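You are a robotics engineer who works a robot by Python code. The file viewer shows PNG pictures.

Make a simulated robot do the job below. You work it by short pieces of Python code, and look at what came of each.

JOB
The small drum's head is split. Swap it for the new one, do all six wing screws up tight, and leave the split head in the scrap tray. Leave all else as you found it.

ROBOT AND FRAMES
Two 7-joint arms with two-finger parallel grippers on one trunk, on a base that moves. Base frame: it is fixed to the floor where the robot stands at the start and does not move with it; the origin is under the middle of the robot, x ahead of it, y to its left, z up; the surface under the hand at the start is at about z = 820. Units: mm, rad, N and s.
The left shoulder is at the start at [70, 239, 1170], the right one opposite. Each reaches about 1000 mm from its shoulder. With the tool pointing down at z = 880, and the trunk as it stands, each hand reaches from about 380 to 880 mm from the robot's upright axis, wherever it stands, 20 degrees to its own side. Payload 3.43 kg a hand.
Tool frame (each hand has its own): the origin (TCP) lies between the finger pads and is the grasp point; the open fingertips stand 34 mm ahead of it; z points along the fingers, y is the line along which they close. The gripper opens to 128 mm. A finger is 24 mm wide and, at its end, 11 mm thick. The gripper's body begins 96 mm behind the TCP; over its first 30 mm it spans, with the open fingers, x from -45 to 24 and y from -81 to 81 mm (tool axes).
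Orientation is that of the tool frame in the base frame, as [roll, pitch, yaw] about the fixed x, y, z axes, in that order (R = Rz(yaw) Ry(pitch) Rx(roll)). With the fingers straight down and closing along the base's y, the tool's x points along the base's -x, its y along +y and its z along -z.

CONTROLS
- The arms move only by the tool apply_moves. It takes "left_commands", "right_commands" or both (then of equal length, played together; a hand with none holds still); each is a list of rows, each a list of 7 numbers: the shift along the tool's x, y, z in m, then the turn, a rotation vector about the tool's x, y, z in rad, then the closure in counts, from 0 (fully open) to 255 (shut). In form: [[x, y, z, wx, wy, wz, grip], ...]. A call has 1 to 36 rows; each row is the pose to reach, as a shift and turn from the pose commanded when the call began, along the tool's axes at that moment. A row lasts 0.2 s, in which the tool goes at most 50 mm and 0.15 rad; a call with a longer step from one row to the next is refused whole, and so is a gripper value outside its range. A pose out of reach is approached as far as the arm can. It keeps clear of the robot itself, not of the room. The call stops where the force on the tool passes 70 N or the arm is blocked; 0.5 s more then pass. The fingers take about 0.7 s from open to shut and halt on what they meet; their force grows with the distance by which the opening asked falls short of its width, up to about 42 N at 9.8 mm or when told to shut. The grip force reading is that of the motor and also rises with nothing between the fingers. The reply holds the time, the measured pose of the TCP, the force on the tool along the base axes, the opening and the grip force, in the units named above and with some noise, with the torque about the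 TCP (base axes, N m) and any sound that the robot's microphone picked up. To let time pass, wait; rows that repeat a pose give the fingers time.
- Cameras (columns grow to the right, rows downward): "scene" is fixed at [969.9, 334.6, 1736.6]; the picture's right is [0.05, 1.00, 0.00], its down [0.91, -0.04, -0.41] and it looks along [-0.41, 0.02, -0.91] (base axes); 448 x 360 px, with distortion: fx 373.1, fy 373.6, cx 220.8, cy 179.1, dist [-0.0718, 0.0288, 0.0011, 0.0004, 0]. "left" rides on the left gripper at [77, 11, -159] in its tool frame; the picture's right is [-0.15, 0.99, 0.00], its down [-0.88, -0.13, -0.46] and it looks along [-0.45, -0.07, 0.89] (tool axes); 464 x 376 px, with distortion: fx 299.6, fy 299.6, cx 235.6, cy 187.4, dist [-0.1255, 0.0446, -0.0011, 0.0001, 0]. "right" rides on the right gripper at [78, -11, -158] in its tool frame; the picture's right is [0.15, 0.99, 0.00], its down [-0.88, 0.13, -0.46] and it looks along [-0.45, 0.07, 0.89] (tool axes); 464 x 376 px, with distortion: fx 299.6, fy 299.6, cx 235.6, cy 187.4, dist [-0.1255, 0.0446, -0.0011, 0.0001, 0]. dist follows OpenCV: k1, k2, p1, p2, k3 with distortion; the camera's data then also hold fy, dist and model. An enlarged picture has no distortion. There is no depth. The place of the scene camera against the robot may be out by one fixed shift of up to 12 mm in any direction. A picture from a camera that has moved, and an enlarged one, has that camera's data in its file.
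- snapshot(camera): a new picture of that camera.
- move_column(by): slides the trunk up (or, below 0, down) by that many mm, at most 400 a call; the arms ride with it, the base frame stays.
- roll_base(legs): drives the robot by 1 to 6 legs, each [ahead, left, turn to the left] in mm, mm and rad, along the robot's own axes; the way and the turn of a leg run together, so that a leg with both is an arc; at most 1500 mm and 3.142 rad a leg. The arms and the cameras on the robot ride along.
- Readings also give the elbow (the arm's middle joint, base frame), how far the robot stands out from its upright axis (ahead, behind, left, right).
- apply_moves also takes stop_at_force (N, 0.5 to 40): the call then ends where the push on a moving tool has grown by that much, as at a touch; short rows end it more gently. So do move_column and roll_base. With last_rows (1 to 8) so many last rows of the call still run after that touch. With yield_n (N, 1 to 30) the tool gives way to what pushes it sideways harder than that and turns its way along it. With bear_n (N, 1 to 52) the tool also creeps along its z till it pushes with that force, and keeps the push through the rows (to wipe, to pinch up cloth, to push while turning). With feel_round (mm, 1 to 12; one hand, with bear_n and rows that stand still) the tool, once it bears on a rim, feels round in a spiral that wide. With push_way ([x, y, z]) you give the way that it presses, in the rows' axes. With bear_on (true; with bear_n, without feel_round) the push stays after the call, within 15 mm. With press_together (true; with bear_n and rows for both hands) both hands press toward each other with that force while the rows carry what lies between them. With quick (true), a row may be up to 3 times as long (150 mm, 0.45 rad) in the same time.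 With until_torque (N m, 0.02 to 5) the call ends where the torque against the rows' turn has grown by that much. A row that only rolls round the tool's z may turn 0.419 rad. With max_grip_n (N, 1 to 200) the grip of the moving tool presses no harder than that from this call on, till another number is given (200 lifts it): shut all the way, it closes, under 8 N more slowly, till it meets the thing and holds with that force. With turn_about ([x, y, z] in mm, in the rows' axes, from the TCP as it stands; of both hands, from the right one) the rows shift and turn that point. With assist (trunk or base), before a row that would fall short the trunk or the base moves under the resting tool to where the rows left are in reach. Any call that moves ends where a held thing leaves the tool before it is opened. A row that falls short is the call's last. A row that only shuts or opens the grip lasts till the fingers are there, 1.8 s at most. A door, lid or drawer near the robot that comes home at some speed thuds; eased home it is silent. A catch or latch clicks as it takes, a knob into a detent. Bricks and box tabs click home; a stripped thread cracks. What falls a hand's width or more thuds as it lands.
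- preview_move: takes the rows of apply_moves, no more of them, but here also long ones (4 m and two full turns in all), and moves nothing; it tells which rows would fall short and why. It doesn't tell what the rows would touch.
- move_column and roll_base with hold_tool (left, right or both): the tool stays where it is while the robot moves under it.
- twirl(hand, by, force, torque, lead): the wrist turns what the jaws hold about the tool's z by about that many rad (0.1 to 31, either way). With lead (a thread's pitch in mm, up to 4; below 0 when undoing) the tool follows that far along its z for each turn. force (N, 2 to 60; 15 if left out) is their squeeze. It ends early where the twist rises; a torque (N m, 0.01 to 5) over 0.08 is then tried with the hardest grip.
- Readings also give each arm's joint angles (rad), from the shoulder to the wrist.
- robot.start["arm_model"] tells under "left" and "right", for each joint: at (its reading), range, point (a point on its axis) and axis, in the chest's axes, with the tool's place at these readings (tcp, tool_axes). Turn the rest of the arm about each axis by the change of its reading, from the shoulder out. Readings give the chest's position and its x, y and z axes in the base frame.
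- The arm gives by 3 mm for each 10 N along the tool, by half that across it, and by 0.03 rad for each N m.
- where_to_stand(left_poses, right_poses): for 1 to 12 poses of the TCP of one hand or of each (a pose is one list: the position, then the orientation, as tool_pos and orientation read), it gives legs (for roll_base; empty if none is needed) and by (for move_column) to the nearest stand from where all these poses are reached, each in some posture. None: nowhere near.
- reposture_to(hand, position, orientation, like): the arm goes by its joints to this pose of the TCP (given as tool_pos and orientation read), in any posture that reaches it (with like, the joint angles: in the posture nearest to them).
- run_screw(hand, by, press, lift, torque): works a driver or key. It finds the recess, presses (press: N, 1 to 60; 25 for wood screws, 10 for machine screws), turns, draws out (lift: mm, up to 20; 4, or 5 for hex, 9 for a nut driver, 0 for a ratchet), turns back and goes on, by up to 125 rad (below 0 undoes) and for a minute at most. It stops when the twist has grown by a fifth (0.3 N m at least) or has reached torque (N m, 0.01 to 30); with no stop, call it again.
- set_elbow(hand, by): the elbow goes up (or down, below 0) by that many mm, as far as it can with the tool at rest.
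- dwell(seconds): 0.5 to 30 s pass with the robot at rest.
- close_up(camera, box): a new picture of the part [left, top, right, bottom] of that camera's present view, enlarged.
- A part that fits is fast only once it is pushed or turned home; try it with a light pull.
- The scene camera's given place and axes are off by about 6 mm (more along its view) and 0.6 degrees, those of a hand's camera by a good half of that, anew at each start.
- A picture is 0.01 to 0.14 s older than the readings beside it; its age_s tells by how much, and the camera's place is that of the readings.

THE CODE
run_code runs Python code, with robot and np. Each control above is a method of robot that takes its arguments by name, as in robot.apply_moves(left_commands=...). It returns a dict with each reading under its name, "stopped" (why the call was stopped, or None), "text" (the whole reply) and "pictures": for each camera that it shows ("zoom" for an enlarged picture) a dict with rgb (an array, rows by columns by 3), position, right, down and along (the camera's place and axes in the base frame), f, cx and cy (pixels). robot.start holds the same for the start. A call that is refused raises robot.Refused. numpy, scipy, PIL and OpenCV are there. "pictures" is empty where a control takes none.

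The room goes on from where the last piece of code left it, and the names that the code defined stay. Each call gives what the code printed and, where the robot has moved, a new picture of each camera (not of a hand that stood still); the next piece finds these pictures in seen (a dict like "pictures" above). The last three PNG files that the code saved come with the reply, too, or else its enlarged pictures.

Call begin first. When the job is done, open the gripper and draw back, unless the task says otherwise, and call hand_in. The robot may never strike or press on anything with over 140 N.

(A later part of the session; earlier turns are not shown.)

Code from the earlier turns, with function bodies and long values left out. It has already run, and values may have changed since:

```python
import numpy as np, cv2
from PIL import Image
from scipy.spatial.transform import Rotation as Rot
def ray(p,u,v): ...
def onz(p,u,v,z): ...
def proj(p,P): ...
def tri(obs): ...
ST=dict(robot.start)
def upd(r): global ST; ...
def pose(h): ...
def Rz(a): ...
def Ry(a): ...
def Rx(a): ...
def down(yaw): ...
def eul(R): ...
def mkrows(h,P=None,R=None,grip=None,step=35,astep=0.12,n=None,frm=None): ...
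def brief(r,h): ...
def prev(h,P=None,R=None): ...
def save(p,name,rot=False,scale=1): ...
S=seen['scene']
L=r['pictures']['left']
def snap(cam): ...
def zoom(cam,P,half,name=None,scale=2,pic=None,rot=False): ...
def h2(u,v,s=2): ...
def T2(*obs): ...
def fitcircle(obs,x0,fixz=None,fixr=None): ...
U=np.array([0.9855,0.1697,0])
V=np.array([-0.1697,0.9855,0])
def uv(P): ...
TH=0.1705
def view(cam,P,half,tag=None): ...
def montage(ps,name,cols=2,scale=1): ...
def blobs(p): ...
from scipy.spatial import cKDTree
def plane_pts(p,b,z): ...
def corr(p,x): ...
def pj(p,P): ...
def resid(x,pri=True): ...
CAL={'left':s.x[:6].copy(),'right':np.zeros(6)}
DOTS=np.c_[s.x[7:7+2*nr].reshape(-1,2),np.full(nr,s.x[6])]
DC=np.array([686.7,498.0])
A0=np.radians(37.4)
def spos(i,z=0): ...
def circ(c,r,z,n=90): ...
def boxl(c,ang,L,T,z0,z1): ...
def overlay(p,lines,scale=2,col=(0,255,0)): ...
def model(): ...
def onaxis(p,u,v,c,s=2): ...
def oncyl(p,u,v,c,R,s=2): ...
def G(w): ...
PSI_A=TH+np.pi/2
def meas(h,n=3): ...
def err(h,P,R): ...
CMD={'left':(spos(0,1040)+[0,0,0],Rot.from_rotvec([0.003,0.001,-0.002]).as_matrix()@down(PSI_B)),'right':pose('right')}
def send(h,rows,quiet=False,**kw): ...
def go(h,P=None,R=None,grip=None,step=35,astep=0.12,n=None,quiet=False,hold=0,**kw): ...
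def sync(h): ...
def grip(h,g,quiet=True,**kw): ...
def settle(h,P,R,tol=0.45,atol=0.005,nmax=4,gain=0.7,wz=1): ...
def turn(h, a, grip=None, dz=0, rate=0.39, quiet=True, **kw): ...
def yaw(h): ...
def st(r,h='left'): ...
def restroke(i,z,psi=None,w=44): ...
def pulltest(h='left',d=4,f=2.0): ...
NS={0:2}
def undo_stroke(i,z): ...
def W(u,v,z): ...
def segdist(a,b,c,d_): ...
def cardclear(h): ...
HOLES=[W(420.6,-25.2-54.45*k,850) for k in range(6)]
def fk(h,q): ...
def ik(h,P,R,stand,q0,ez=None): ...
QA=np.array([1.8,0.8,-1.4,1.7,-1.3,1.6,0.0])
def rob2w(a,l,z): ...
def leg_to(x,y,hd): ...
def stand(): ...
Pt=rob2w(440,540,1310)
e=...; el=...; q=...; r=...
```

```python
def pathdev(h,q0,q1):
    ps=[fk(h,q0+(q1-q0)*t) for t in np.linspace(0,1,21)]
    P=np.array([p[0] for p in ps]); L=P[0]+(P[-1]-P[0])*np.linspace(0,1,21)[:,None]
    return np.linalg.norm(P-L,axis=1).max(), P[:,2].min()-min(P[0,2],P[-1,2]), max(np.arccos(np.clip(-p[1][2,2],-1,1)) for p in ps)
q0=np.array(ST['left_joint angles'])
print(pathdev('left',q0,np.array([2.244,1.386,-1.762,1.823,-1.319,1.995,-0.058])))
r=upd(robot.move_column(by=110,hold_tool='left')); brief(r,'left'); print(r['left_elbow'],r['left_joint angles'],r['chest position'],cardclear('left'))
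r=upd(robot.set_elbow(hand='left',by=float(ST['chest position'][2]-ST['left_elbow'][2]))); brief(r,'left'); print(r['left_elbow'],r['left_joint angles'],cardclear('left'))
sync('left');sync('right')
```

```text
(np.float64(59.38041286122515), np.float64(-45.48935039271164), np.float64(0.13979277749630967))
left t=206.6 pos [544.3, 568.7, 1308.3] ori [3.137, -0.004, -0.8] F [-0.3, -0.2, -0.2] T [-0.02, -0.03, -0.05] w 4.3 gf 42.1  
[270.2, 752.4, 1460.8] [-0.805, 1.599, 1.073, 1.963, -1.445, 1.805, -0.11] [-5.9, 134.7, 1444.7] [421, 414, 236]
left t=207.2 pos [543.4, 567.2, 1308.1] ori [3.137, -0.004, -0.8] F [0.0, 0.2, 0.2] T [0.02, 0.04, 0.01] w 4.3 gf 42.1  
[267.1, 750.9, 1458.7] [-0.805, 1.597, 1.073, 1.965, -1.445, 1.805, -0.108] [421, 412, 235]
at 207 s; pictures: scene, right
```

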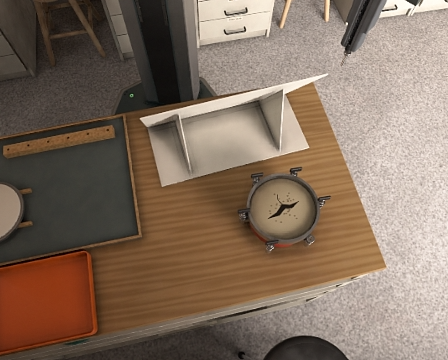

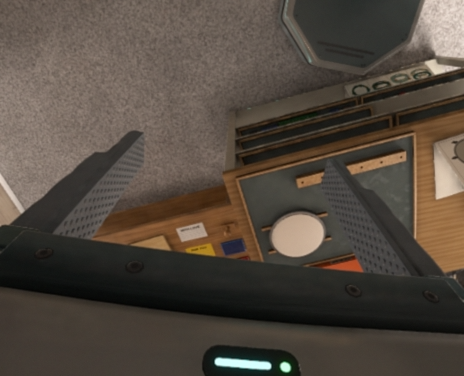

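```python
q0=np.array(ST['left_joint angles'])
Pt=rob2w(435,550,1310)
q,e,el=ik('left',Pt,down(PSI_A+0.6),stand(),np.array([1.6,1.5,-1.3,1.95,-1.44,1.8,-0.1]),1445); print(q,e,el,pathdev('left',q0,q))
try:
    r=upd(robot.reposture_to(hand='left',position=Pt.tolist(),orientation=eul(down(PSI_A+0.6)),like=q.tolist())); sync('left'); print(r['text'])
except robot.Refused as ex: print('refused',ex)
```

```text
[ 1.254  1.486 -0.951  1.935 -1.482  1.866 -0.084] 1.879986822366492e-05 [ 292.064  742.474 1445.117] (np.float64(20.22368565003753), np.float64(-9.081700857982781), np.float64(0.029376518529290553))
clock: 213.3
left_tool_pos: [555.5, 557.0, 1310.7]
left_orientation: [3.139, -0.003, -0.795]
left_contact_force: [1.0, 0.0, -0.6]
left_torque: [0.0, 0.01, 0.02]
left_grip_width: 4.3
left_gripper_force: 42.1
left_joint angles: [-1.164, 1.646, 1.482, 1.929, -1.424, 1.852, -0.084]
left_elbow: [290.6, 743.8, 1448.3]
right_tool_pos: [170.6, -371.7, 1417.2]
right_orientation: [3.141, -0.004, 2.884]
right_contact_force: [-0.2, 0.8, -0.1]
right_torque: [-0.03, -0.02, -0.01]
right_grip_width: 128.0
right_gripper_force: 0.1
right_joint angles: [2.983, 1.466, -2.248, 2.286, -0.96, 2.019, -2.227]
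right_elbow: [-82.0, -531.7, 1489.1]
trunk travel left (down, up): [-925.0, 15.0]
robot x, y, heading: [-7.1, 137.5, -0.262]
stands out: [521.0, 299.0, 734.0, 739.0]
chest position: [-6.2, 136.5, 1425.3]
chest axes: [[0.9665, -0.2566, -0.002], [0.2566, 0.9665, -0.0002], [0.002, -0.0003, 1.0]]
at 213 s; pictures: scene, left
```

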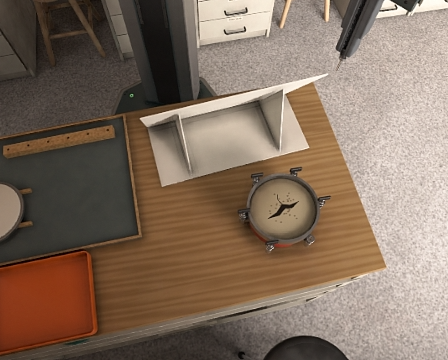

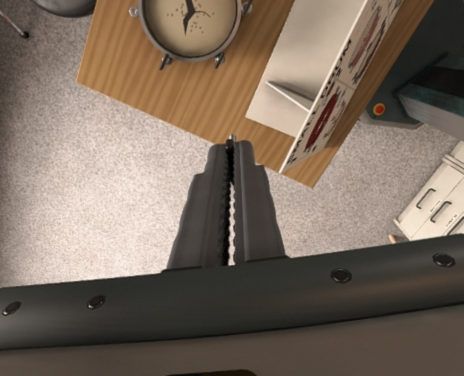

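```python
def jl(h='left'): print(ST[h+'_tool_pos'],'elb',ST[h+'_elbow'],ST[h+'_joint angles'],'chest',ST['chest position'][2],cardclear(h))
sync('left')
go('left',rob2w(400,580,1270),down(PSI_A+0.6),step=15,quiet=True); jl()
r=upd(robot.set_elbow(hand='left',by=-100)); brief(r,'left'); jl(); sync('left')
```

```text
[530.2, 592.8, 1270.2] elb [242.0, 762.9, 1456.4] [-1.18, 1.511, 1.33, 1.993, -1.532, 1.721, -0.178] chest 1461.8 [434, 399, 198]
left t=218.1 pos [529.6, 593.7, 1273.5] ori [-3.141, 0.004, -0.805] F [0.0, -0.6, -1.1] T [0.01, 0.01, -0.01] w 4.3 gf 42.0  
[529.6, 593.7, 1273.5] elb [259.6, 744.9, 1372.4] [0.024, 1.326, 0.351, 1.993, -1.658, 2.011, -0.185] chest 1461.9 [363, 351, 201]
at 218 s; pictures: scene, left
```

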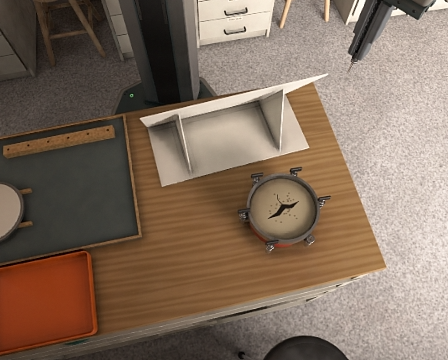

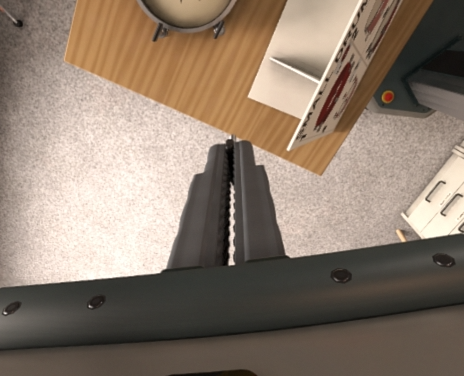

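```python
go('left',W(720,450,1250),down(PSI_A+0.5),step=30,quiet=True); jl()
go('left',W(680,100,1200),down(PSI_A),step=40,quiet=True); jl()
go('left',W(560,-130,1180),down(PSI_A),step=40,quiet=True); jl()
r=upd(robot.move_column(by=float(1350-ST['chest position'][2]))); sync('left'); sync('right'); jl(); jl('right')
for k in (0,2,5): prev('left',HOLES[k]+[0,0,55],down(PSI_A))
```

```text
[633.4, 565.8, 1250.1] elb [337.3, 696.2, 1589.8] [-0.553, 1.972, 0.272, 1.721, -1.271, 1.218, -0.377] chest 1460.2 [483, 432, 242]
[653.5, 212.9, 1195.3] elb [506.7, 468.9, 1602.1] [-1.114, 2.557, 0.771, 1.749, -1.241, 1.009, -0.225] chest 1461.8 [467, 360, 162]
left t=224.4 pos [647.5, 197.1, 1195.1] ori [-3.139, 0.0, -1.4] F [-0.2, 0.6, 0.6] T [0.03, 0.03, 0.01] w 4.3 gf 41.7  
   > left hand out of reach, approached as far as the arm can: row 1 (row 1: joint 1, 2 at its end (1 is at the shoulder); short by 21.0 mm and 0.0 rad)
   > left joints allow a turn about the tool's z of: [2.793, -3.142]
[647.5, 197.1, 1195.1] elb [513.9, 466.1, 1593.3] [-1.147, 2.56, 0.829, 1.756, -1.274, 1.04, -0.178] chest 1461.8 [461, 357, 155]
[647.4, 197.2, 1084.9] elb [511.1, 470.5, 1480.9] [-1.154, 2.557, 0.843, 1.754, -1.281, 1.049, -0.175] chest 1350.6 [355, 255, 118]
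[172.0, -373.4, 1307.9] elb [-84.0, -533.1, 1390.5] [2.986, 1.527, -2.304, 2.347, -1.021, 2.002, -2.22] chest 1350.6 [665, 804, 699]
left hand would fall short: row 1, 2, 3, 4, 5, 6, 7 (row 1: joint 1, 2 at its end (1 is at the shoulder); short by 41.0 mm and 0.0 rad; another posture of the arm reaches the last pose; with assist the robot looks for a place from which the rows are in reach)
left hand would fall short: row 1, 2, 3, 4, 5, 6, 7, 8 (row 1: joint 1, 2 at its end (1 is at the shoulder); short by 45.0 mm and 0.0 rad; another posture of the arm reaches the last pose; with assist the robot looks for a place from which the rows are in reach)
left hand would fall short: row 1, 2, 3, 4, 5, 6, 7, 8, 9, 10 (row 1: joint 1, 2 at its end (1 is at the shoulder); short by 47.0 mm and 0.0 rad; another posture of the arm reaches the last pose; with assist the robot looks for a place from which the rows are in reach)
at 226 s; pictures: scene, right, left
```

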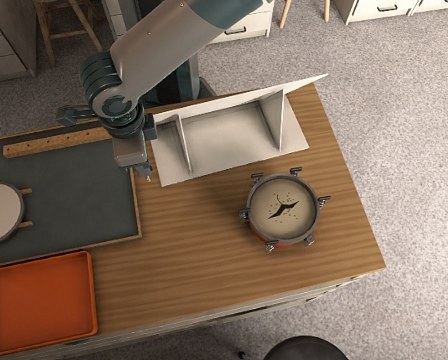

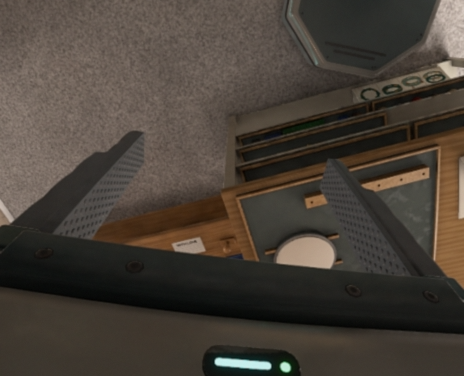

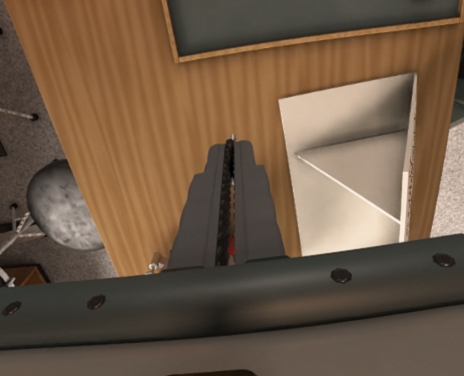

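```python
class Halt(Exception): pass
_send0=send
def send(h,rows,quiet=False,**kw):
    r=_send0(h,rows,quiet,**kw)
    if 'out of reach' in r['text']: raise Halt('out of reach')
    if r['stopped'] and not any(k in kw for k in ('stop_at_force','until_torque','feel_round')): raise Halt(r['stopped'])
    return r
def elbow_to(h,z):
    d=z-ST[h+'_elbow'][2]
    if abs(d)>8:
        upd(robot.set_elbow(hand=h,by=float(d)))
go('left',W(730,120,1100),down(PSI_A),quiet=True); jl()
go('left',W(740,560,1100),down(PSI_A+1.2),quiet=True); jl()
elbow_to('left',1270); jl()
```

```text
[698.8, 244.2, 1100.3] elb [507.4, 488.5, 1475.4] [-1.152, 2.505, 0.84, 1.602, -1.218, 1.112, -0.382] chest 1350.5 [352, 300, 177]
[635.5, 680.8, 1099.0] elb [308.1, 736.6, 1413.7] [-0.616, 1.773, 0.361, 1.491, -1.375, 1.321, 0.049] chest 1349.3 [354, 302, 217]
[633.7, 679.7, 1098.3] elb [300.3, 740.1, 1374.7] [-0.935, 1.691, 0.813, 1.492, -1.487, 1.447, 0.07] chest 1348.8 [333, 287, 214]
at 233 s; pictures: scene, left
```

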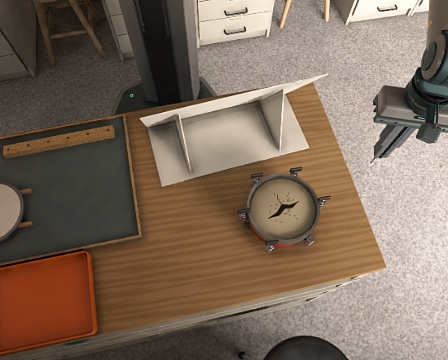

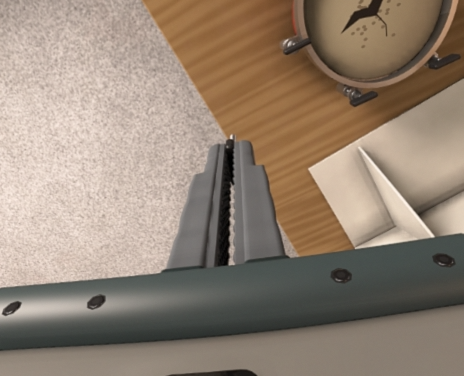

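```python
go('left',W(715,630,1100),down(PSI_A+1.2),step=15,quiet=True); jl()
elbow_to('left',1250); jl()
if ST['left_joint angles'][1]<1.5:
    for u,v in [(725,600),(740,570),(750,535),(755,500),(760,450),(760,400)]:
        go('left',W(u,v,1100),down(PSI_A+1.2),step=20,quiet=True); jl()
        if ST['left_joint angles'][1]>1.52: break
        if ST['left_elbow'][2]>1290: elbow_to('left',1265); jl()
```

```text
[596.9, 745.3, 1099.7] elb [255.9, 755.8, 1347.0] [-0.853, 1.555, 0.824, 1.454, -1.576, 1.539, -0.07] chest 1352.1 [339, 293, 221]
[597.3, 745.2, 1100.2] elb [272.2, 744.4, 1251.9] [0.124, 1.358, 0.199, 1.454, -1.827, 1.861, -0.105] chest 1328.3 [270, 247, 221]
[612.7, 717.0, 1099.8] elb [281.1, 741.6, 1269.3] [0.298, 1.396, -0.054, 1.478, -1.763, 1.798, -0.023] chest 1330.5 [274, 247, 215]
[630.5, 690.0, 1099.9] elb [304.5, 731.8, 1258.0] [0.52, 1.349, -0.248, 1.48, -1.794, 1.827, 0.024] chest 1332.2 [251, 229, 216]
[647.3, 655.5, 1100.0] elb [325.9, 719.9, 1248.6] [0.686, 1.309, -0.403, 1.499, -1.799, 1.847, 0.093] chest 1327.5 [228, 211, 219]
[658.8, 623.3, 1098.8] elb [338.7, 712.1, 1253.2] [0.812, 1.283, -0.543, 1.525, -1.787, 1.843, 0.168] chest 1327.3 [221, 205, 222]
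[673.2, 574.0, 1099.2] elb [365.9, 694.4, 1249.6] [0.923, 1.22, -0.66, 1.559, -1.791, 1.852, 0.269] chest 1329.3 [199, 190, 225]
[679.3, 523.5, 1100.8] elb [385.1, 679.2, 1249.3] [1.031, 1.168, -0.787, 1.597, -1.773, 1.848, 0.379] chest 1328.4 [186, 180, 220]
at 246 s; pictures: scene, left
```

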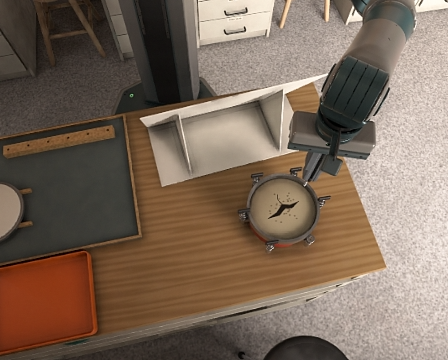

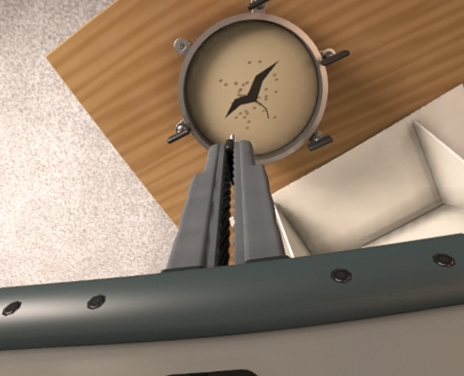

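```python
EMIN=1320
def travel(h,P,R,seg=140,step=45,log=False,emin=None):
    emin=EMIN if emin is None else emin
    p0,R0=CMD[h]; P=np.array(P,float); w=Rot.from_matrix(R0.T@R).as_rotvec()
    n=max(1,int(np.ceil(np.linalg.norm(P-p0)/seg)))
    for k in range(1,n+1):
        go(h,p0+(P-p0)*k/n,R0@Rot.from_rotvec(w*k/n).as_matrix(),step=step,astep=0.14,quiet=True)
        if ST[h+'_elbow'][2]<emin: elbow_to(h,emin+40)
        if log: jl(h)
        if min(cardclear(h))<100: jl(h); raise Halt('near card')
r=upd(robot.move_column(by=40)); sync('left'); sync('right'); jl()
elbow_to('left',1370); jl()
travel('left',W(740,0,1100),down(PSI_A),log=True)
travel('left',W(460,-134,1040),down(PSI_A),log=True)
K2=corr(view('left',HOLES[2],150),CAL['left'])
Image.fromarray(overlay(K2,[circ(h,4,850) for h in HOLES])).save('a.png')
```

```text
[681.3, 525.3, 1140.4] elb [388.2, 678.1, 1290.5] [1.035, 1.168, -0.791, 1.595, -1.772, 1.848, 0.379] chest 1368.0 [220, 218, 227]
[680.0, 524.7, 1141.2] elb [380.2, 689.7, 1369.8] [1.503, 1.251, -1.48, 1.597, -1.59, 1.593, 0.403] chest 1378.3 [296, 284, 226]
[695.4, 391.0, 1127.8] elb [448.2, 628.2, 1357.4] [1.475, 1.038, -1.466, 1.641, -1.618, 1.587, 0.258] chest 1378.3 [265, 266, 209]
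[712.9, 259.1, 1113.5] elb [505.1, 533.8, 1352.1] [1.447, 0.777, -1.468, 1.552, -1.66, 1.578, 0.028] chest 1387.6 [262, 263, 195]
[730.2, 127.1, 1099.8] elb [542.8, 413.5, 1342.5] [1.449, 0.482, -1.487, 1.323, -1.682, 1.564, -0.304] chest 1387.2 [254, 256, 209]
[644.3, 65.9, 1079.6] elb [543.5, 392.0, 1323.4] [1.41, 0.433, -1.503, 1.55, -1.719, 1.56, -0.026] chest 1387.2 [236, 237, 167]
[559.5, 3.5, 1060.0] elb [548.6, 342.9, 1349.2] [1.489, 0.318, -1.7, 1.688, -1.67, 1.421, 0.244] chest 1388.6 [259, 229, 187]
[476.3, -54.3, 1041.0] elb [541.8, 275.6, 1334.1] [1.459, 0.162, -1.728, 1.758, -1.716, 1.415, 0.476] chest 1385.7 [242, 222, 248]
at 258 s; pictures: scene, right, left, a.png
```

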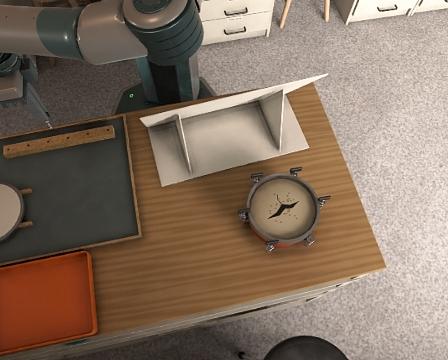

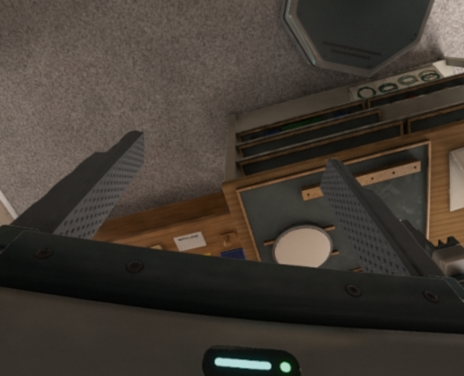

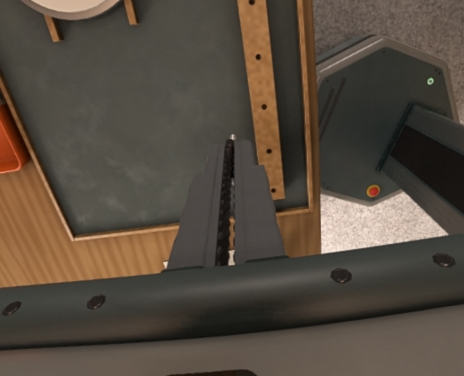

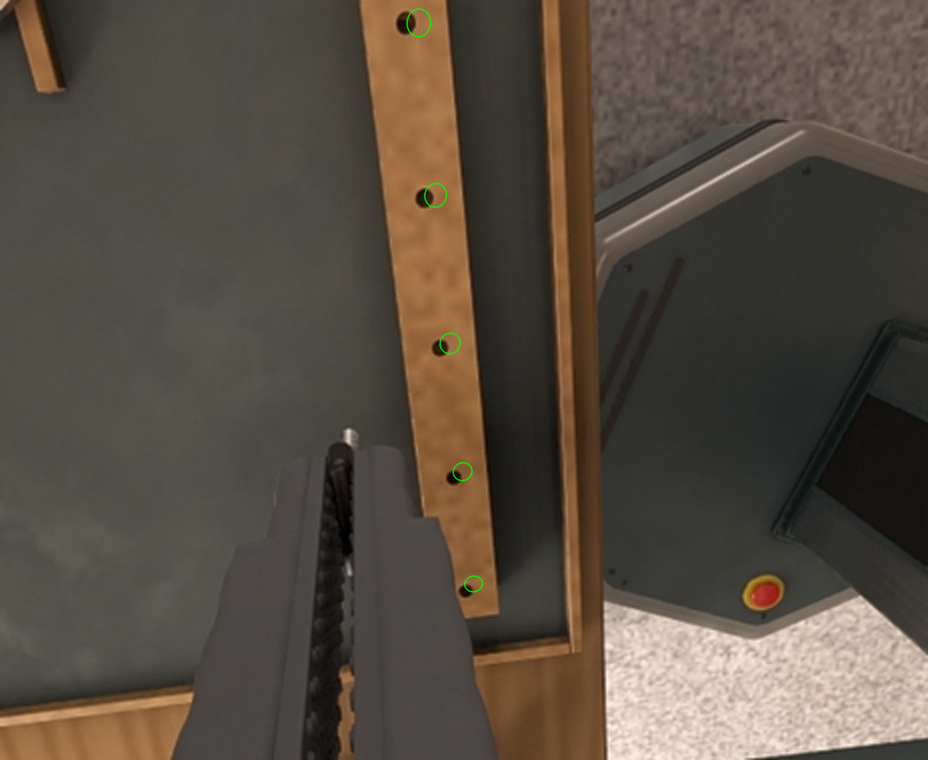

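```python
def findhole(p,P,rad=9):
    c=proj(p,P)[0]; H,Wd=p['rgb'].shape[:2]
    s=p['f']/((P-p['position'])@p['along']); R=int(rad*s)
    x0,y0=int(c[0])-R,int(c[1])-R
    if x0<0 or y0<0 or x0+2*R>=Wd or y0+2*R>=H: return None
    g=np.asarray(p['rgb']).astype(float)[y0:y0+2*R+1,x0:x0+2*R+1,0]
    med=np.median(g)
    if med<90: return None
    m=(g<0.62*med).astype(np.uint8)
    n,lab,stt,cen=cv2.connectedComponentsWithStats(m)
    best=None
    for i in range(1,n):
        x,y,w,h,a=stt[i]
        if x>0 and y>0 and x+w<2*R+1 and y+h<2*R+1 and 12<a/s/s<45: best=(cen[i][0]+x0,cen[i][1]+y0,a/s/s)
    return best
HOLES=[h+3.8*U+2*V for h in HOLES]
KV=[K2]
travel('left',W(470,-255,1010),down(PSI_A),emin=1250); jl()
KV.append(corr(view('left',HOLES[4],130),CAL['left']))
travel('left',W(440,-200,1030),down(TH+np.pi),emin=1250); jl()
KV.append(corr(view('left',HOLES[3],200),CAL['left']))
travel('left',W(445,-90,1030),down(TH+np.pi),emin=1250); jl()
KV.append(corr(view('left',HOLES[1],200),CAL['left']))
for k in range(6):
    obs=[(p,)+findhole(p,HOLES[k])[:2] for p in KV if findhole(p,HOLES[k])]
    if len(obs)>1:
        P,e=tri(obs); print(k,P,uv(P),e,[np.round(uv(onz(p,u,v,850))[:2],1).tolist() for p,u,v in obs])
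    else: print(k,len(obs))
montage([overlay(p,[circ(h,4,850) for h in HOLES],scale=1) for p in KV],'a.png')
```

```text
[506.5, -172.9, 1011.5] elb [500.6, 165.3, 1313.4] [1.403, -0.113, -1.719, 1.265, -1.695, 1.393, 0.264] chest 1385.9 [223, 222, 361]
[467.2, -123.8, 1032.9] elb [520.6, 213.5, 1303.3] [1.375, 0.005, -1.646, 1.564, -1.77, 1.491, 2.0] chest 1385.8 [209, 206, 318]
[451.8, -13.5, 1031.8] elb [540.9, 315.0, 1304.1] [1.375, 0.25, -1.676, 1.909, -1.806, 1.489, 2.105] chest 1389.2 [214, 197, 216]
0 [422.159  49.861 852.559] [424.499 -22.502 852.559] [0.63, 0.95, 0.62] [[424.5, -21.8], [423.0, -20.3], [424.4, -21.8]]
1 [431.638  -4.766 853.049] [424.57  -77.946 853.049] [0.76, 1.18, 0.77] [[424.6, -77.6], [422.7, -76.0], [424.5, -77.5]]
2 [441.054 -59.006 853.862] [ 424.645 -132.998  853.862] [0.84, 1.17, 0.73, 1.28] [[424.8, -132.9], [423.1, -130.1], [423.0, -131.5], [424.9, -133.3]]
3 [ 450.309 -112.954  853.411] [ 424.612 -187.733  853.411] [0.81, 1.19, 0.71, 1.16] [[424.9, -188.2], [423.1, -185.9], [423.2, -186.9], [424.9, -188.6]]
4 [ 459.668 -167.141  853.117] [ 424.639 -242.723  853.117] [0.8, 1.14, 0.76, 1.04] [[425.0, -243.5], [423.2, -241.7], [423.3, -242.4], [424.8, -244.0]]
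5 [ 468.778 -221.387  852.417] [ 424.411 -297.728  852.417] [0.82, 0.48, 1.2] [[423.3, -297.4], [423.5, -298.0], [424.9, -299.5]]
at 266 s; pictures: scene, left, a.png
```

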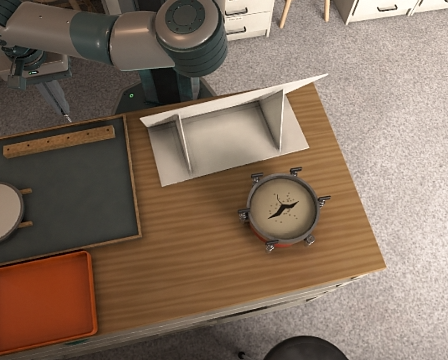

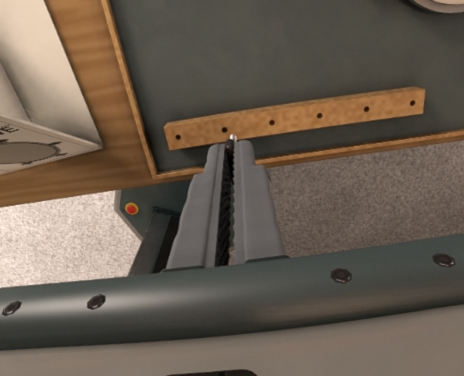

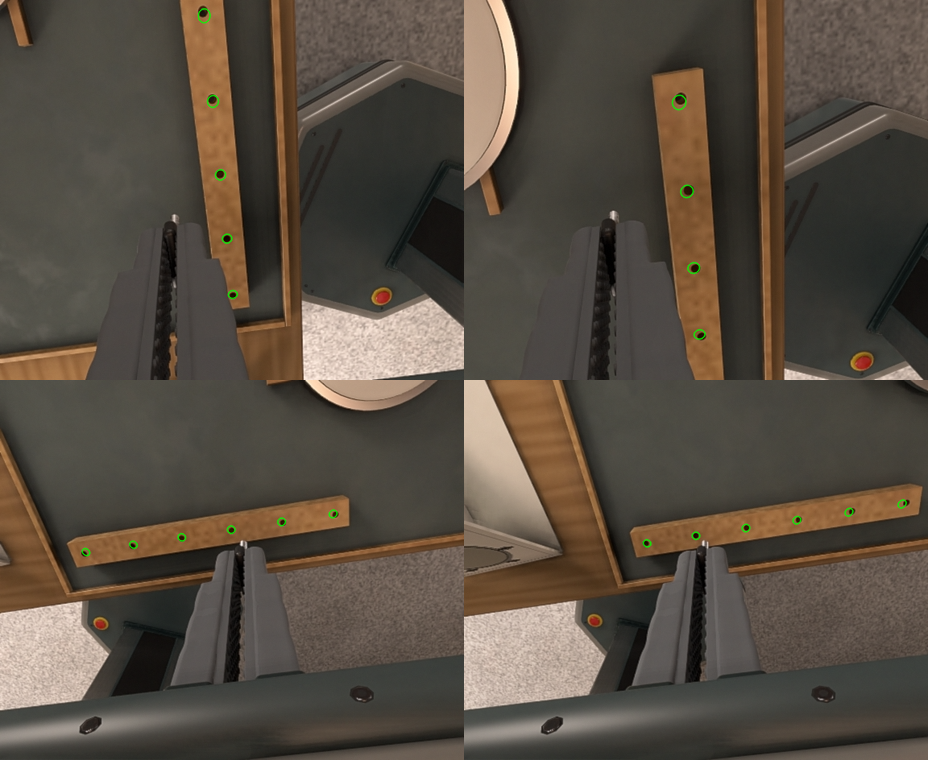

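```python
HOLES=[W(424.5,-22.7-55*k,853) for k in range(6)]
travel('left',HOLES[0]+[0,0,130],down(PSI_A),emin=1290); jl()
go('left',HOLES[0]+[0,0,97],down(PSI_A),step=15,quiet=True,stop_at_force=4)
print(settle('left',HOLES[0]+[0,0,97],down(PSI_A)))
def tipview(name=None,tz=82,half=39):
    p,R=pose('left'); z=corr(zoom('left',p+R[:,2]*tz,half),CAL['left']); z['tcp']=p; z['R']=R
    if name: save(z,name,scale=2)
    return z
zt=tipview('a.png')
print(findhole(zt,HOLES[0]), proj(zt,HOLES[0]), proj(zt,zt['tcp']+zt['R'][:,2]*82))
zs=zoom('scene',HOLES[0]+[-14,-2,20],38,'b.png')
```

```text
[422.2, 49.6, 985.0] elb [546.3, 349.2, 1319.2] [1.424, 0.332, -1.897, 2.073, -1.887, 1.319, 0.67] chest 1387.2 [231, 177, 176]
(array([0.503, 1.333, 0.6  ]), array([-1.42 ,  2.389, -4.705]))
(np.float64(218.1188443860801), np.float64(126.71700590938937), np.float64(33.936401004888985)) [[220.164 129.192]] [[217.786 169.722]]
at 273 s; pictures: scene, left, a.png, b.png
```

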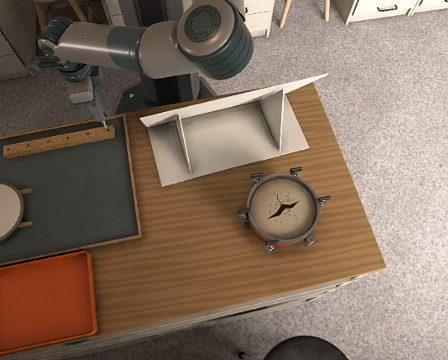

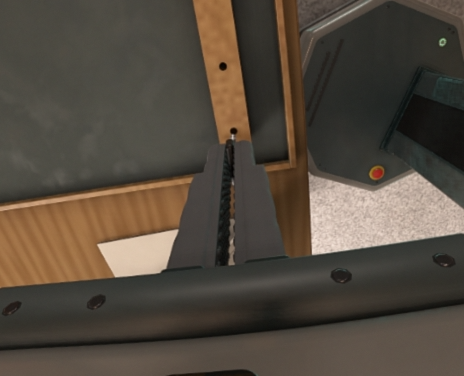

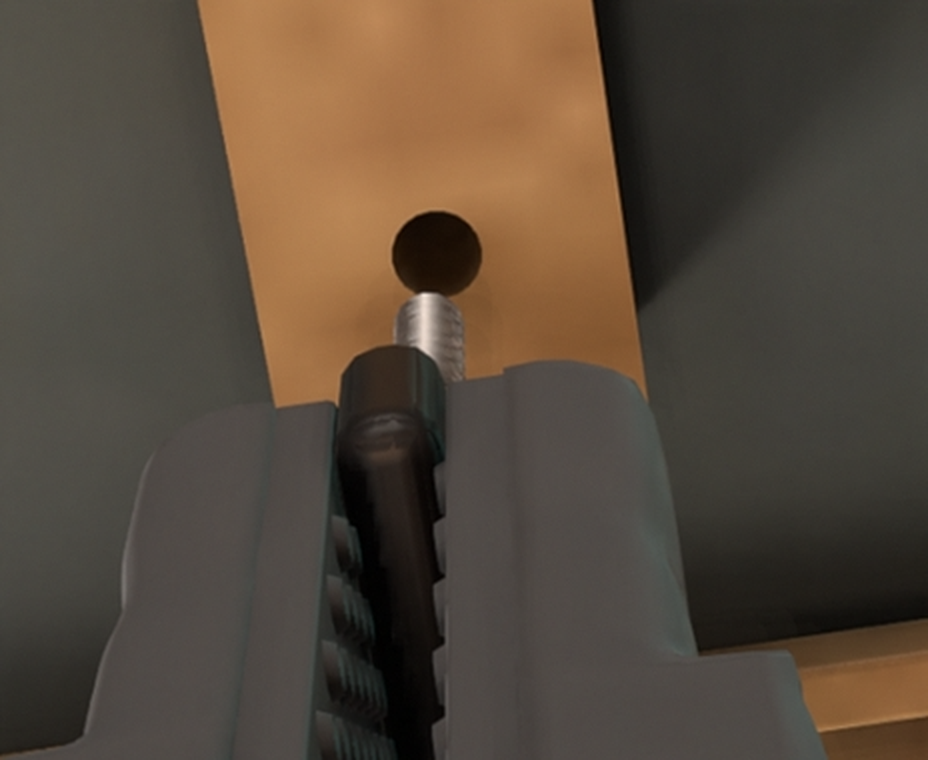

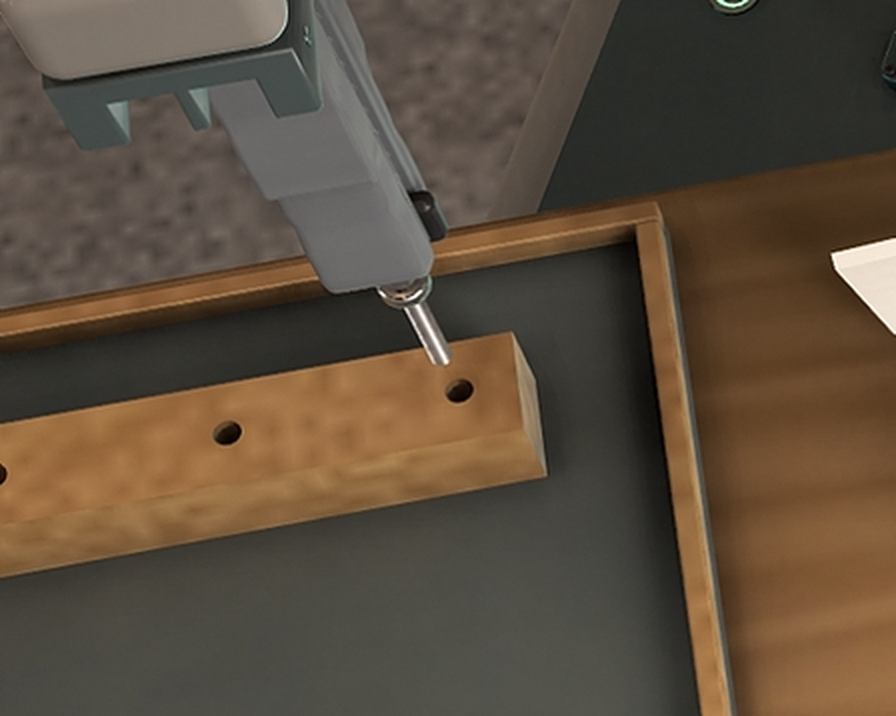

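```python
def sendf(h,P,R,f=3,step=1.5):
    # guarded straight move; keeps my record of the commanded pose on the line
    p0,R0=CMD[h]; e=pose(h)[0]-p0
    rows=mkrows(h,P,R,None,step,0.1,frm=CMD[h])
    if len(rows)>36: rows=mkrows(h,P,R,None,n=36,frm=CMD[h])
    r=upd(robot.apply_moves(**{h+'_commands':[[float(x) for x in row] for row in rows]},stop_at_force=f))
    P=np.array(P,float)
    if r['stopped'] or 'out of reach' in r['text']:
        d=P-p0; t=np.clip(((pose(h)[0]-p0)@d)/(d@d),0,1); CMD[h]=(p0+t*d,R0 if R is None else R)
    else: CMD[h]=(P,R0 if R is None else R)
    if 'out of reach' in r['text']: brief(r,h); raise Halt('out of reach')
    return r
p0,R0=CMD['left']
r=sendf('left',p0+[0,0,-43],R0); st(r)
print('tip depth',853-(pose('left')[0][2]-82))
zs=zoom('scene',HOLES[0]+[-14,-2,20],38,'b.png')
```

```text
t280 yaw 1.737 [422.5, 48.6, 913.2] F [-0.6, -0.2, -0.3] T [0.0, 0.04, -0.02] w 4.3 elb 1269.8 stopped in row 28 (left hand): the force on the tool changed []
tip depth 21.799999999999955
at 279 s; pictures: scene, left, b.png
```

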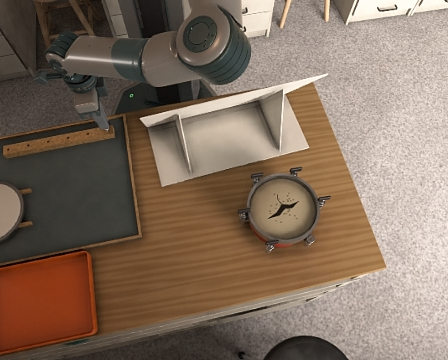

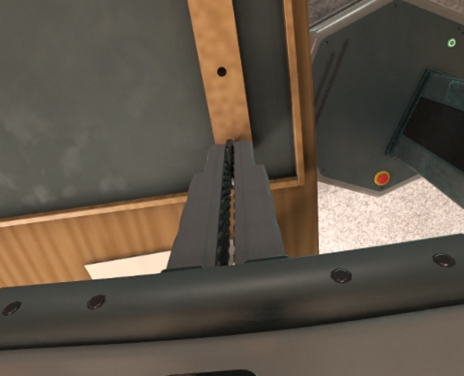

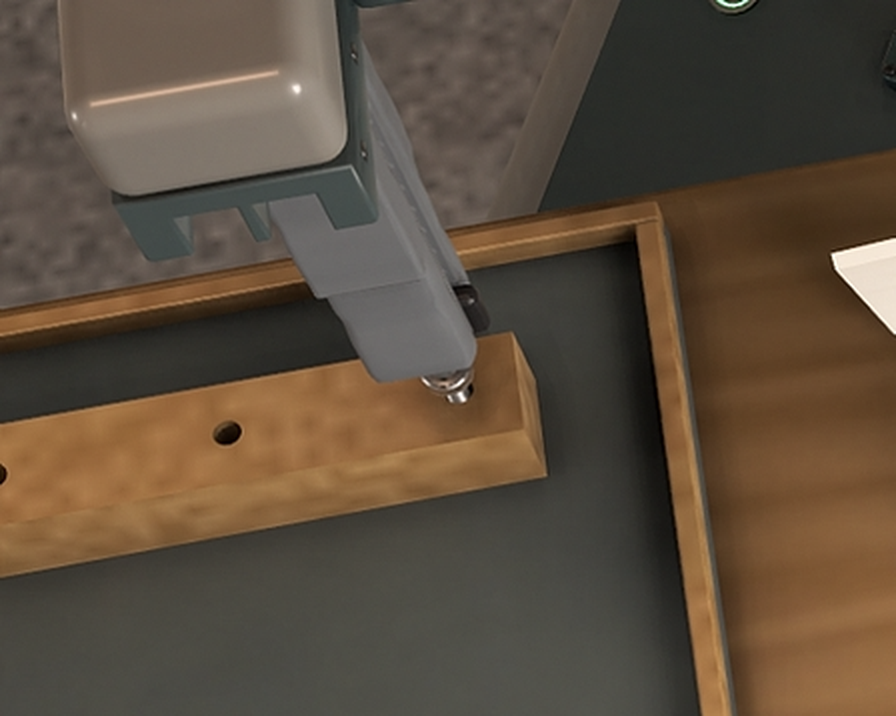

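```python
RACKED={0:pose('left')}
grip('left',G(30))
go('left',HOLES[0]+[0,0,140],down(PSI_A),step=20,quiet=True); jl()
zs=zoom('scene',HOLES[0]+[-14,-2,20],38,'b.png')
def to_drum(psi,P=None):
    if ST['left_elbow'][2]<1310: elbow_to('left',1350)
    travel('left',W(480,-100,1080),down(PSI_A))
    travel('left',W(740,-20,1090),down(PSI_A))
    travel('left',W(760,300,1070) if P is None else P,down(psi))
to_drum(TH+np.pi,np.r_[DC,1060]); jl()
def locate(z=None):
    # register the dots on the old head against the first survey
    p=corr(view('left',np.r_[DC,897],55),CAL['left']); b=blobs(p)
    q=plane_pts(p,b,897.1); A=DOTS[:,:2]; best=None
    for i in range(len(q)):
        for j in range(len(A)):
            t=q[i]-A[j]
            if np.linalg.norm(t)>15: continue
            d,ix=cKDTree(A).query(q-t); sc=(d<2).sum()
            if best is None or sc>best[0]: best=(sc,d,ix)
    sc,d,ix=best; a=A[ix[d<2]]; q=q[d<2]; am,qm=a.mean(0),q.mean(0)
    ang=np.arctan2(np.sum((a-am)[:,0]*(q-qm)[:,1]-(a-am)[:,1]*(q-qm)[:,0]),np.sum((a-am)*(q-qm)))
    c=qm+Rz(ang)[:2,:2]@(np.array([686.7,498.0])-am)
    return c,ang,sc
print(locate())
```

```text
[423.4, 49.1, 992.4] elb [541.2, 357.1, 1319.6] [1.421, 0.34, -1.874, 2.079, -1.874, 1.337, 0.651] chest 1389.4 [231, 181, 175]
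[686.3, 496.5, 1059.3] elb [402.8, 669.4, 1371.4] [1.492, 1.185, -1.721, 1.573, -1.599, 1.344, 0.82] chest 1390.8 [289, 259, 221]
(array([687.121, 497.202]), np.float64(-0.01317837788265869), np.int64(20))
at 291 s; pictures: scene, left, b.png
```

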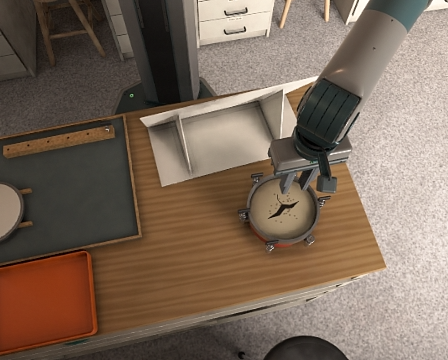

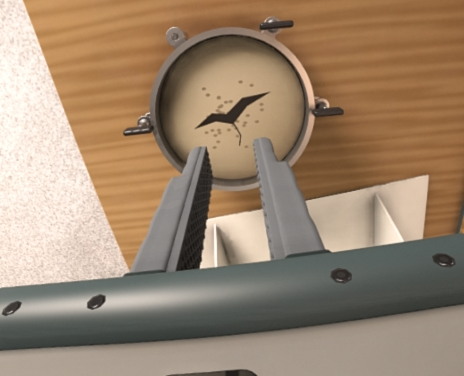

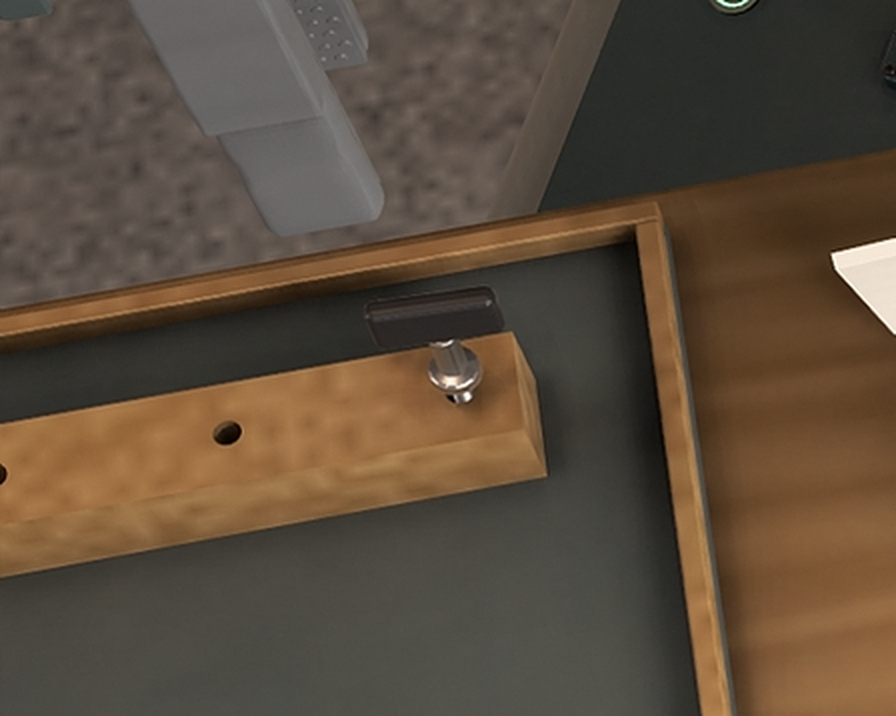

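```python
Sc=dict(S); Sc['position']=S['position']+np.array([13.8,2.6,-3.0])
print('card corner',tri([(corr(L,CAL['left']),441,150),(Sc,328,74)]) if L['position'][0]<300 else L['position'])
def relocate():
    global DC,A0,DANG
    c,ang,sc=locate(); print('drum',c,round(ang,4),sc)
    if sc<10: raise Halt('locate')
    DC=c; DANG=ang; A0=np.radians(37.4)+ang
def restroke(i,z,psi=None,w=44):
    psi=PSI_A if psi is None else psi
    grip('left',G(w))
    p0,R0=CMD['left']; cur=np.arctan2(-R0[0,1],R0[1,1])%(2*np.pi)
    turn('left',psi-cur)
    go('left',spos(i,z),down(psi),quiet=True,n=1)
    return settle('left',spos(i,z),down(psi),tol=0.9,atol=0.008,nmax=2)
def undo(i):
    psi=PSI_A+DANG
    travel('left',spos(i,1000),down(psi),emin=1310); grip('left',G(30)); jl()
    r=sendf('left',spos(i,949.5),down(psi),f=4,step=4)
    if r['stopped']: st(r); raise Halt('touched on the way down')
    print(settle('left',spos(i,949.5),down(psi),tol=0.8,nmax=3))
    r=grip('left',255); st(r); jl()
    if not 3.5<r['left_grip_width']<7: raise Halt('grip')
    r=turn('left',0.1,rate=0.05); st(r)
    r=turn('left',0.4,rate=0.1); st(r)
    r=turn('left',np.pi-0.5,dz=0.5); st(r); NS[i]=1
    while NS[i]<12:
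        restroke(i,949.3+0.35*NS[i],psi)
        r=grip('left',255)
        if not 3.5<r['left_grip_width']<7: st(r); raise Halt('grip')
        r=turn('left',np.pi,dz=0.5); NS[i]+=1; print(NS[i],end=''); st(r)
        if min(cardclear('left'))<100: jl(); raise Halt('card')
        if NS[i]>=7:
            r=pulltest()
            if not r['stopped']: break
    else: raise Halt('not free')
    p0,R0=CMD['left']
    r=sendf('left',p0+[0,0,48],R0,f=4,step=3); st(r)
    if r['stopped']: raise Halt('snag')
relocate()
undo(3)
zt=tipview('a.png')
```

```text
card corner (array([ 447.085,  597.915, 1087.463]), [1.25, 1.25])
drum [687.143 497.14 ] -0.0131 19
[610.8, 439.5, 1000.3] elb [394.9, 678.4, 1359.8] [1.442, 1.194, -1.833, 1.847, -1.731, 1.218, -0.461] chest 1390.5 [282, 195, 135]
(array([ 0.54 , -0.118, -0.3  ]), array([ 0.74 ,  1.729, -2.56 ]))
  t300 yaw 1.725 [610.7, 439.9, 949.1] F [-2.7, -1.9, 0.0] T [0.04, 0.13, 0.0] w 4.5 elb 1344.0  []
[610.7, 439.9, 949.1] elb [407.9, 664.3, 1344.0] [1.381, 1.154, -1.888, 1.784, -1.765, 1.107, -0.469] chest 1390.6 [262, 161, 135]
  t301 yaw 1.818 [610.6, 437.9, 948.9] F [1.4, -2.0, -0.4] T [0.06, -0.08, -0.25] w 4.5 elb 1339.6  []
  t303 yaw 2.231 [610.7, 440.4, 949.5] F [1.7, 0.2, -1.5] T [0.01, -0.02, -0.03] w 4.5 elb 1341.7  []
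  t305 yaw 4.867 [610.1, 439.9, 951.3] F [1.3, 0.1, -0.4] T [-0.01, 0.0, 0.0] w 4.5 elb 1327.5  []
2  t313 yaw 4.863 [610.2, 440.4, 949.1] F [-3.2, -2.3, -0.2] T [0.04, 0.04, -0.01] w 4.9 elb 1321.7  []
3  t322 yaw 4.863 [609.6, 441.6, 950.1] F [-2.2, 0.9, -0.2] T [0.26, 0.04, -0.04] w 4.6 elb 1325.3  []
4  t330 yaw 4.864 [610.0, 439.9, 949.8] F [-1.1, -0.8, -0.3] T [-0.01, 0.01, -0.05] w 4.7 elb 1323.5  []
5  t339 yaw 4.876 [609.6, 440.5, 952.0] F [-2.1, 0.1, 1.0] T [0.01, 0.11, 0.04] w 4.9 elb 1327.5  []
6  t348 yaw 4.866 [610.3, 439.1, 951.3] F [-2.7, -1.9, 0.8] T [-0.03, 0.01, -0.06] w 4.5 elb 1324.4  []
7  t356 yaw 4.860 [609.3, 438.9, 950.7] F [-1.2, -2.7, -0.5] T [0.2, 0.09, -0.07] w 4.9 elb 1323.9  []
8  t366 yaw 4.869 [610.4, 439.1, 952.9] F [-1.5, -1.1, 0.0] T [-0.07, 0.06, 0.01] w 4.7 elb 1320.1  []
  t372 yaw 4.871 [609.5, 441.1, 1005.5] F [-0.3, -0.2, -0.7] T [0.0, -0.01, -0.03] w 4.7 elb 1342.0  []
at 372 s; pictures: scene, left, a.png
```

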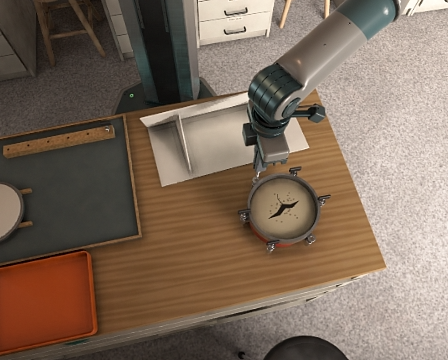

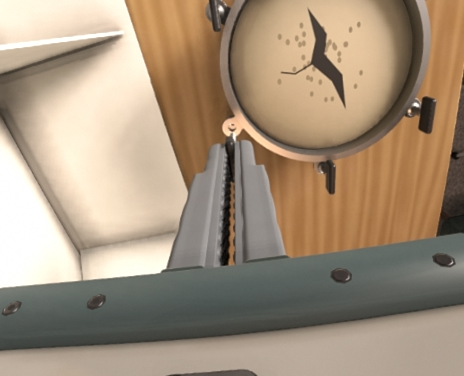

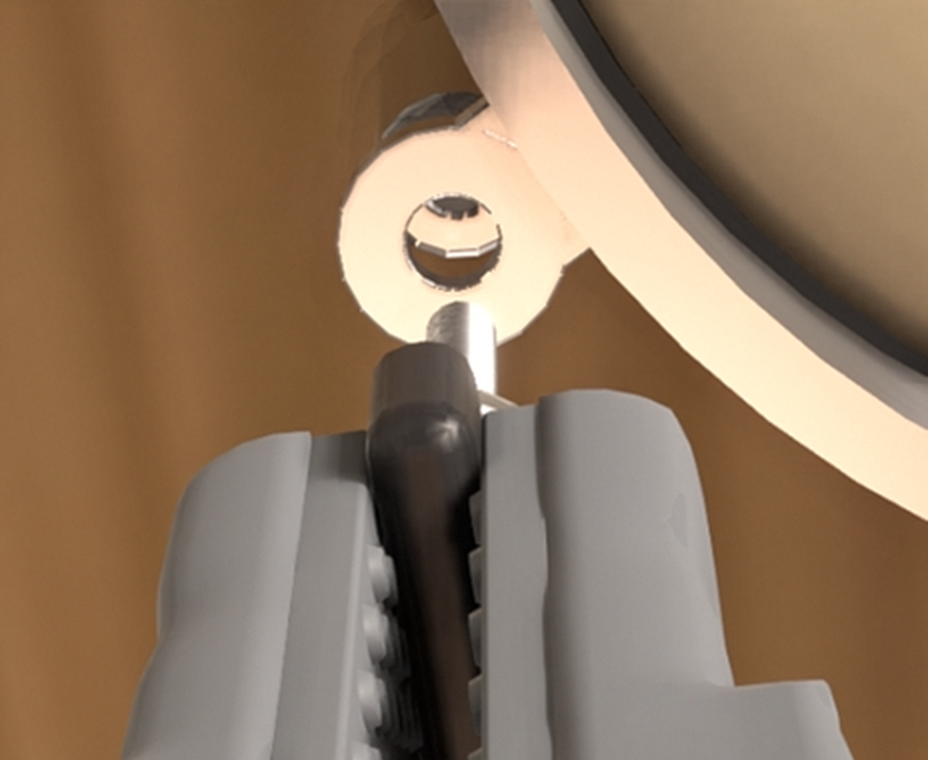

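```python
CARD=(np.array([540,194,1087.]),np.array([447,598,1087.]))
def to_rack(k,dz=130):
    p0,R0=CMD['left']
    travel('left',np.r_[p0[:2]+30*U[:2],1070],R0)
    cur=np.arctan2(-R0[0,1],R0[1,1])%(2*np.pi)
    turn('left',PSI_A-cur)
    travel('left',W(730,-20,1090),down(PSI_A))
    travel('left',W(470,min(-90,HOLES[k]@V),1060),down(PSI_A),emin=1290)
    travel('left',HOLES[k]+[0,0,dz],down(PSI_A),emin=1290)
def findtip(z,tz=82,dbg=None):
    # shank is grey on a warm (wood) background
    im=np.asarray(z['rgb']).astype(float); c=proj(z,z['tcp']+z['R'][:,2]*tz)[0]
    sat=(im[...,0]-im[...,2])/(im[...,0]+1)
    sat=cv2.GaussianBlur(sat,(0,0),0.8)
    x0,x1,y0,y1=int(c[0]-45),int(c[0]+45),int(c[1]-60),int(c[1]+25)
    bg=np.median(sat[y0:y0+40,x0:x1])
    m=((sat<0.62*bg)&(im[...,0]>45))[y0:y1,x0:x1].astype(np.uint8)
    m=cv2.morphologyEx(m,cv2.MORPH_OPEN,np.ones((3,3),np.uint8))
    n,lab,stt,cen=cv2.connectedComponentsWithStats(m); i=1+np.argmax(stt[1:,4]); ys,xs=np.nonzero(lab==i)
    top=ys.min(); sel=(ys>=top+4)&(ys<=top+12); u=xs[sel].mean()+x0+0.5; v=top+y0+15.5
    return u,v
def tiptool(z,u,v,tz=82):
    o,r=ray(z,u,v); o=z['R'].T@(o-z['tcp']); r=z['R'].T@r
    return o+r*(tz-o[2])/r[2]
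def mark(z,pts,scale=2):
    im=cv2.resize(np.asarray(z['rgb']).astype(np.uint8),None,fx=scale,fy=scale,interpolation=cv2.INTER_CUBIC)
    for u,v in pts: cv2.drawMarker(im,(int((u+.5)*scale),int((v+.5)*scale)),(0,255,0),cv2.MARKER_CROSS,14,1)
    return im
def rack_aim(k):
    Rr=down(PSI_A)
    r=sendf('left',HOLES[k]+[0,0,100],Rr,f=4,step=6)
    z=tipview(); h=findhole(z,HOLES[k]); u,v=findtip(z); t=tiptool(z,u,v)
    Hh=onz(z,h[0],h[1],853); print('hole off',Hh-HOLES[k],'tip',t)
    return z,Hh,t,[(u,v),h[:2]]
def rack_put(k,Hh,t):
    Rr=down(PSI_A); T=Hh-Rr@t
    go('left',T+[0,0,7],Rr,step=6,quiet=True); print(settle('left',T+[0,0,7],Rr,tol=0.55,wz=0.2,nmax=3))
    p0,R0=CMD['left']
    r=sendf('left',p0+[0,0,-32],R0); st(r); dep=T[2]-pose('left')[0][2]; print('depth',dep)
    return dep
to_rack(1); jl()
z,Hh,t,pts=rack_aim(1)
Image.fromarray(mark(z,pts)).save('a.png')
if np.linalg.norm(t[:2])<3.5 and np.linalg.norm(Hh-HOLES[1])<3: dep=rack_put(1,Hh,t)
```

```text
[432.5, -3.1, 981.2] elb [539.8, 302.4, 1320.0] [1.419, 0.222, -1.888, 1.923, -1.843, 1.295, 0.618] chest 1391.0 [234, 194, 224]
hole off [ 1.164 -0.247  0.   ] tip [ 1.77  -2.357 82.   ]
(array([ 0.729, -1.262,  0.5  ]), array([ 7.787,  1.927, -3.701]))
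  t395 yaw 1.740 [430.1, -3.5, 915.5] F [0.4, 0.6, -0.2] T [0.0, 0.04, 0.0] w 4.7 elb 1276.0 stopped in row 22 (left hand): the force on the tool changed []
depth 19.5
at 395 s; pictures: scene, left, a.png
```

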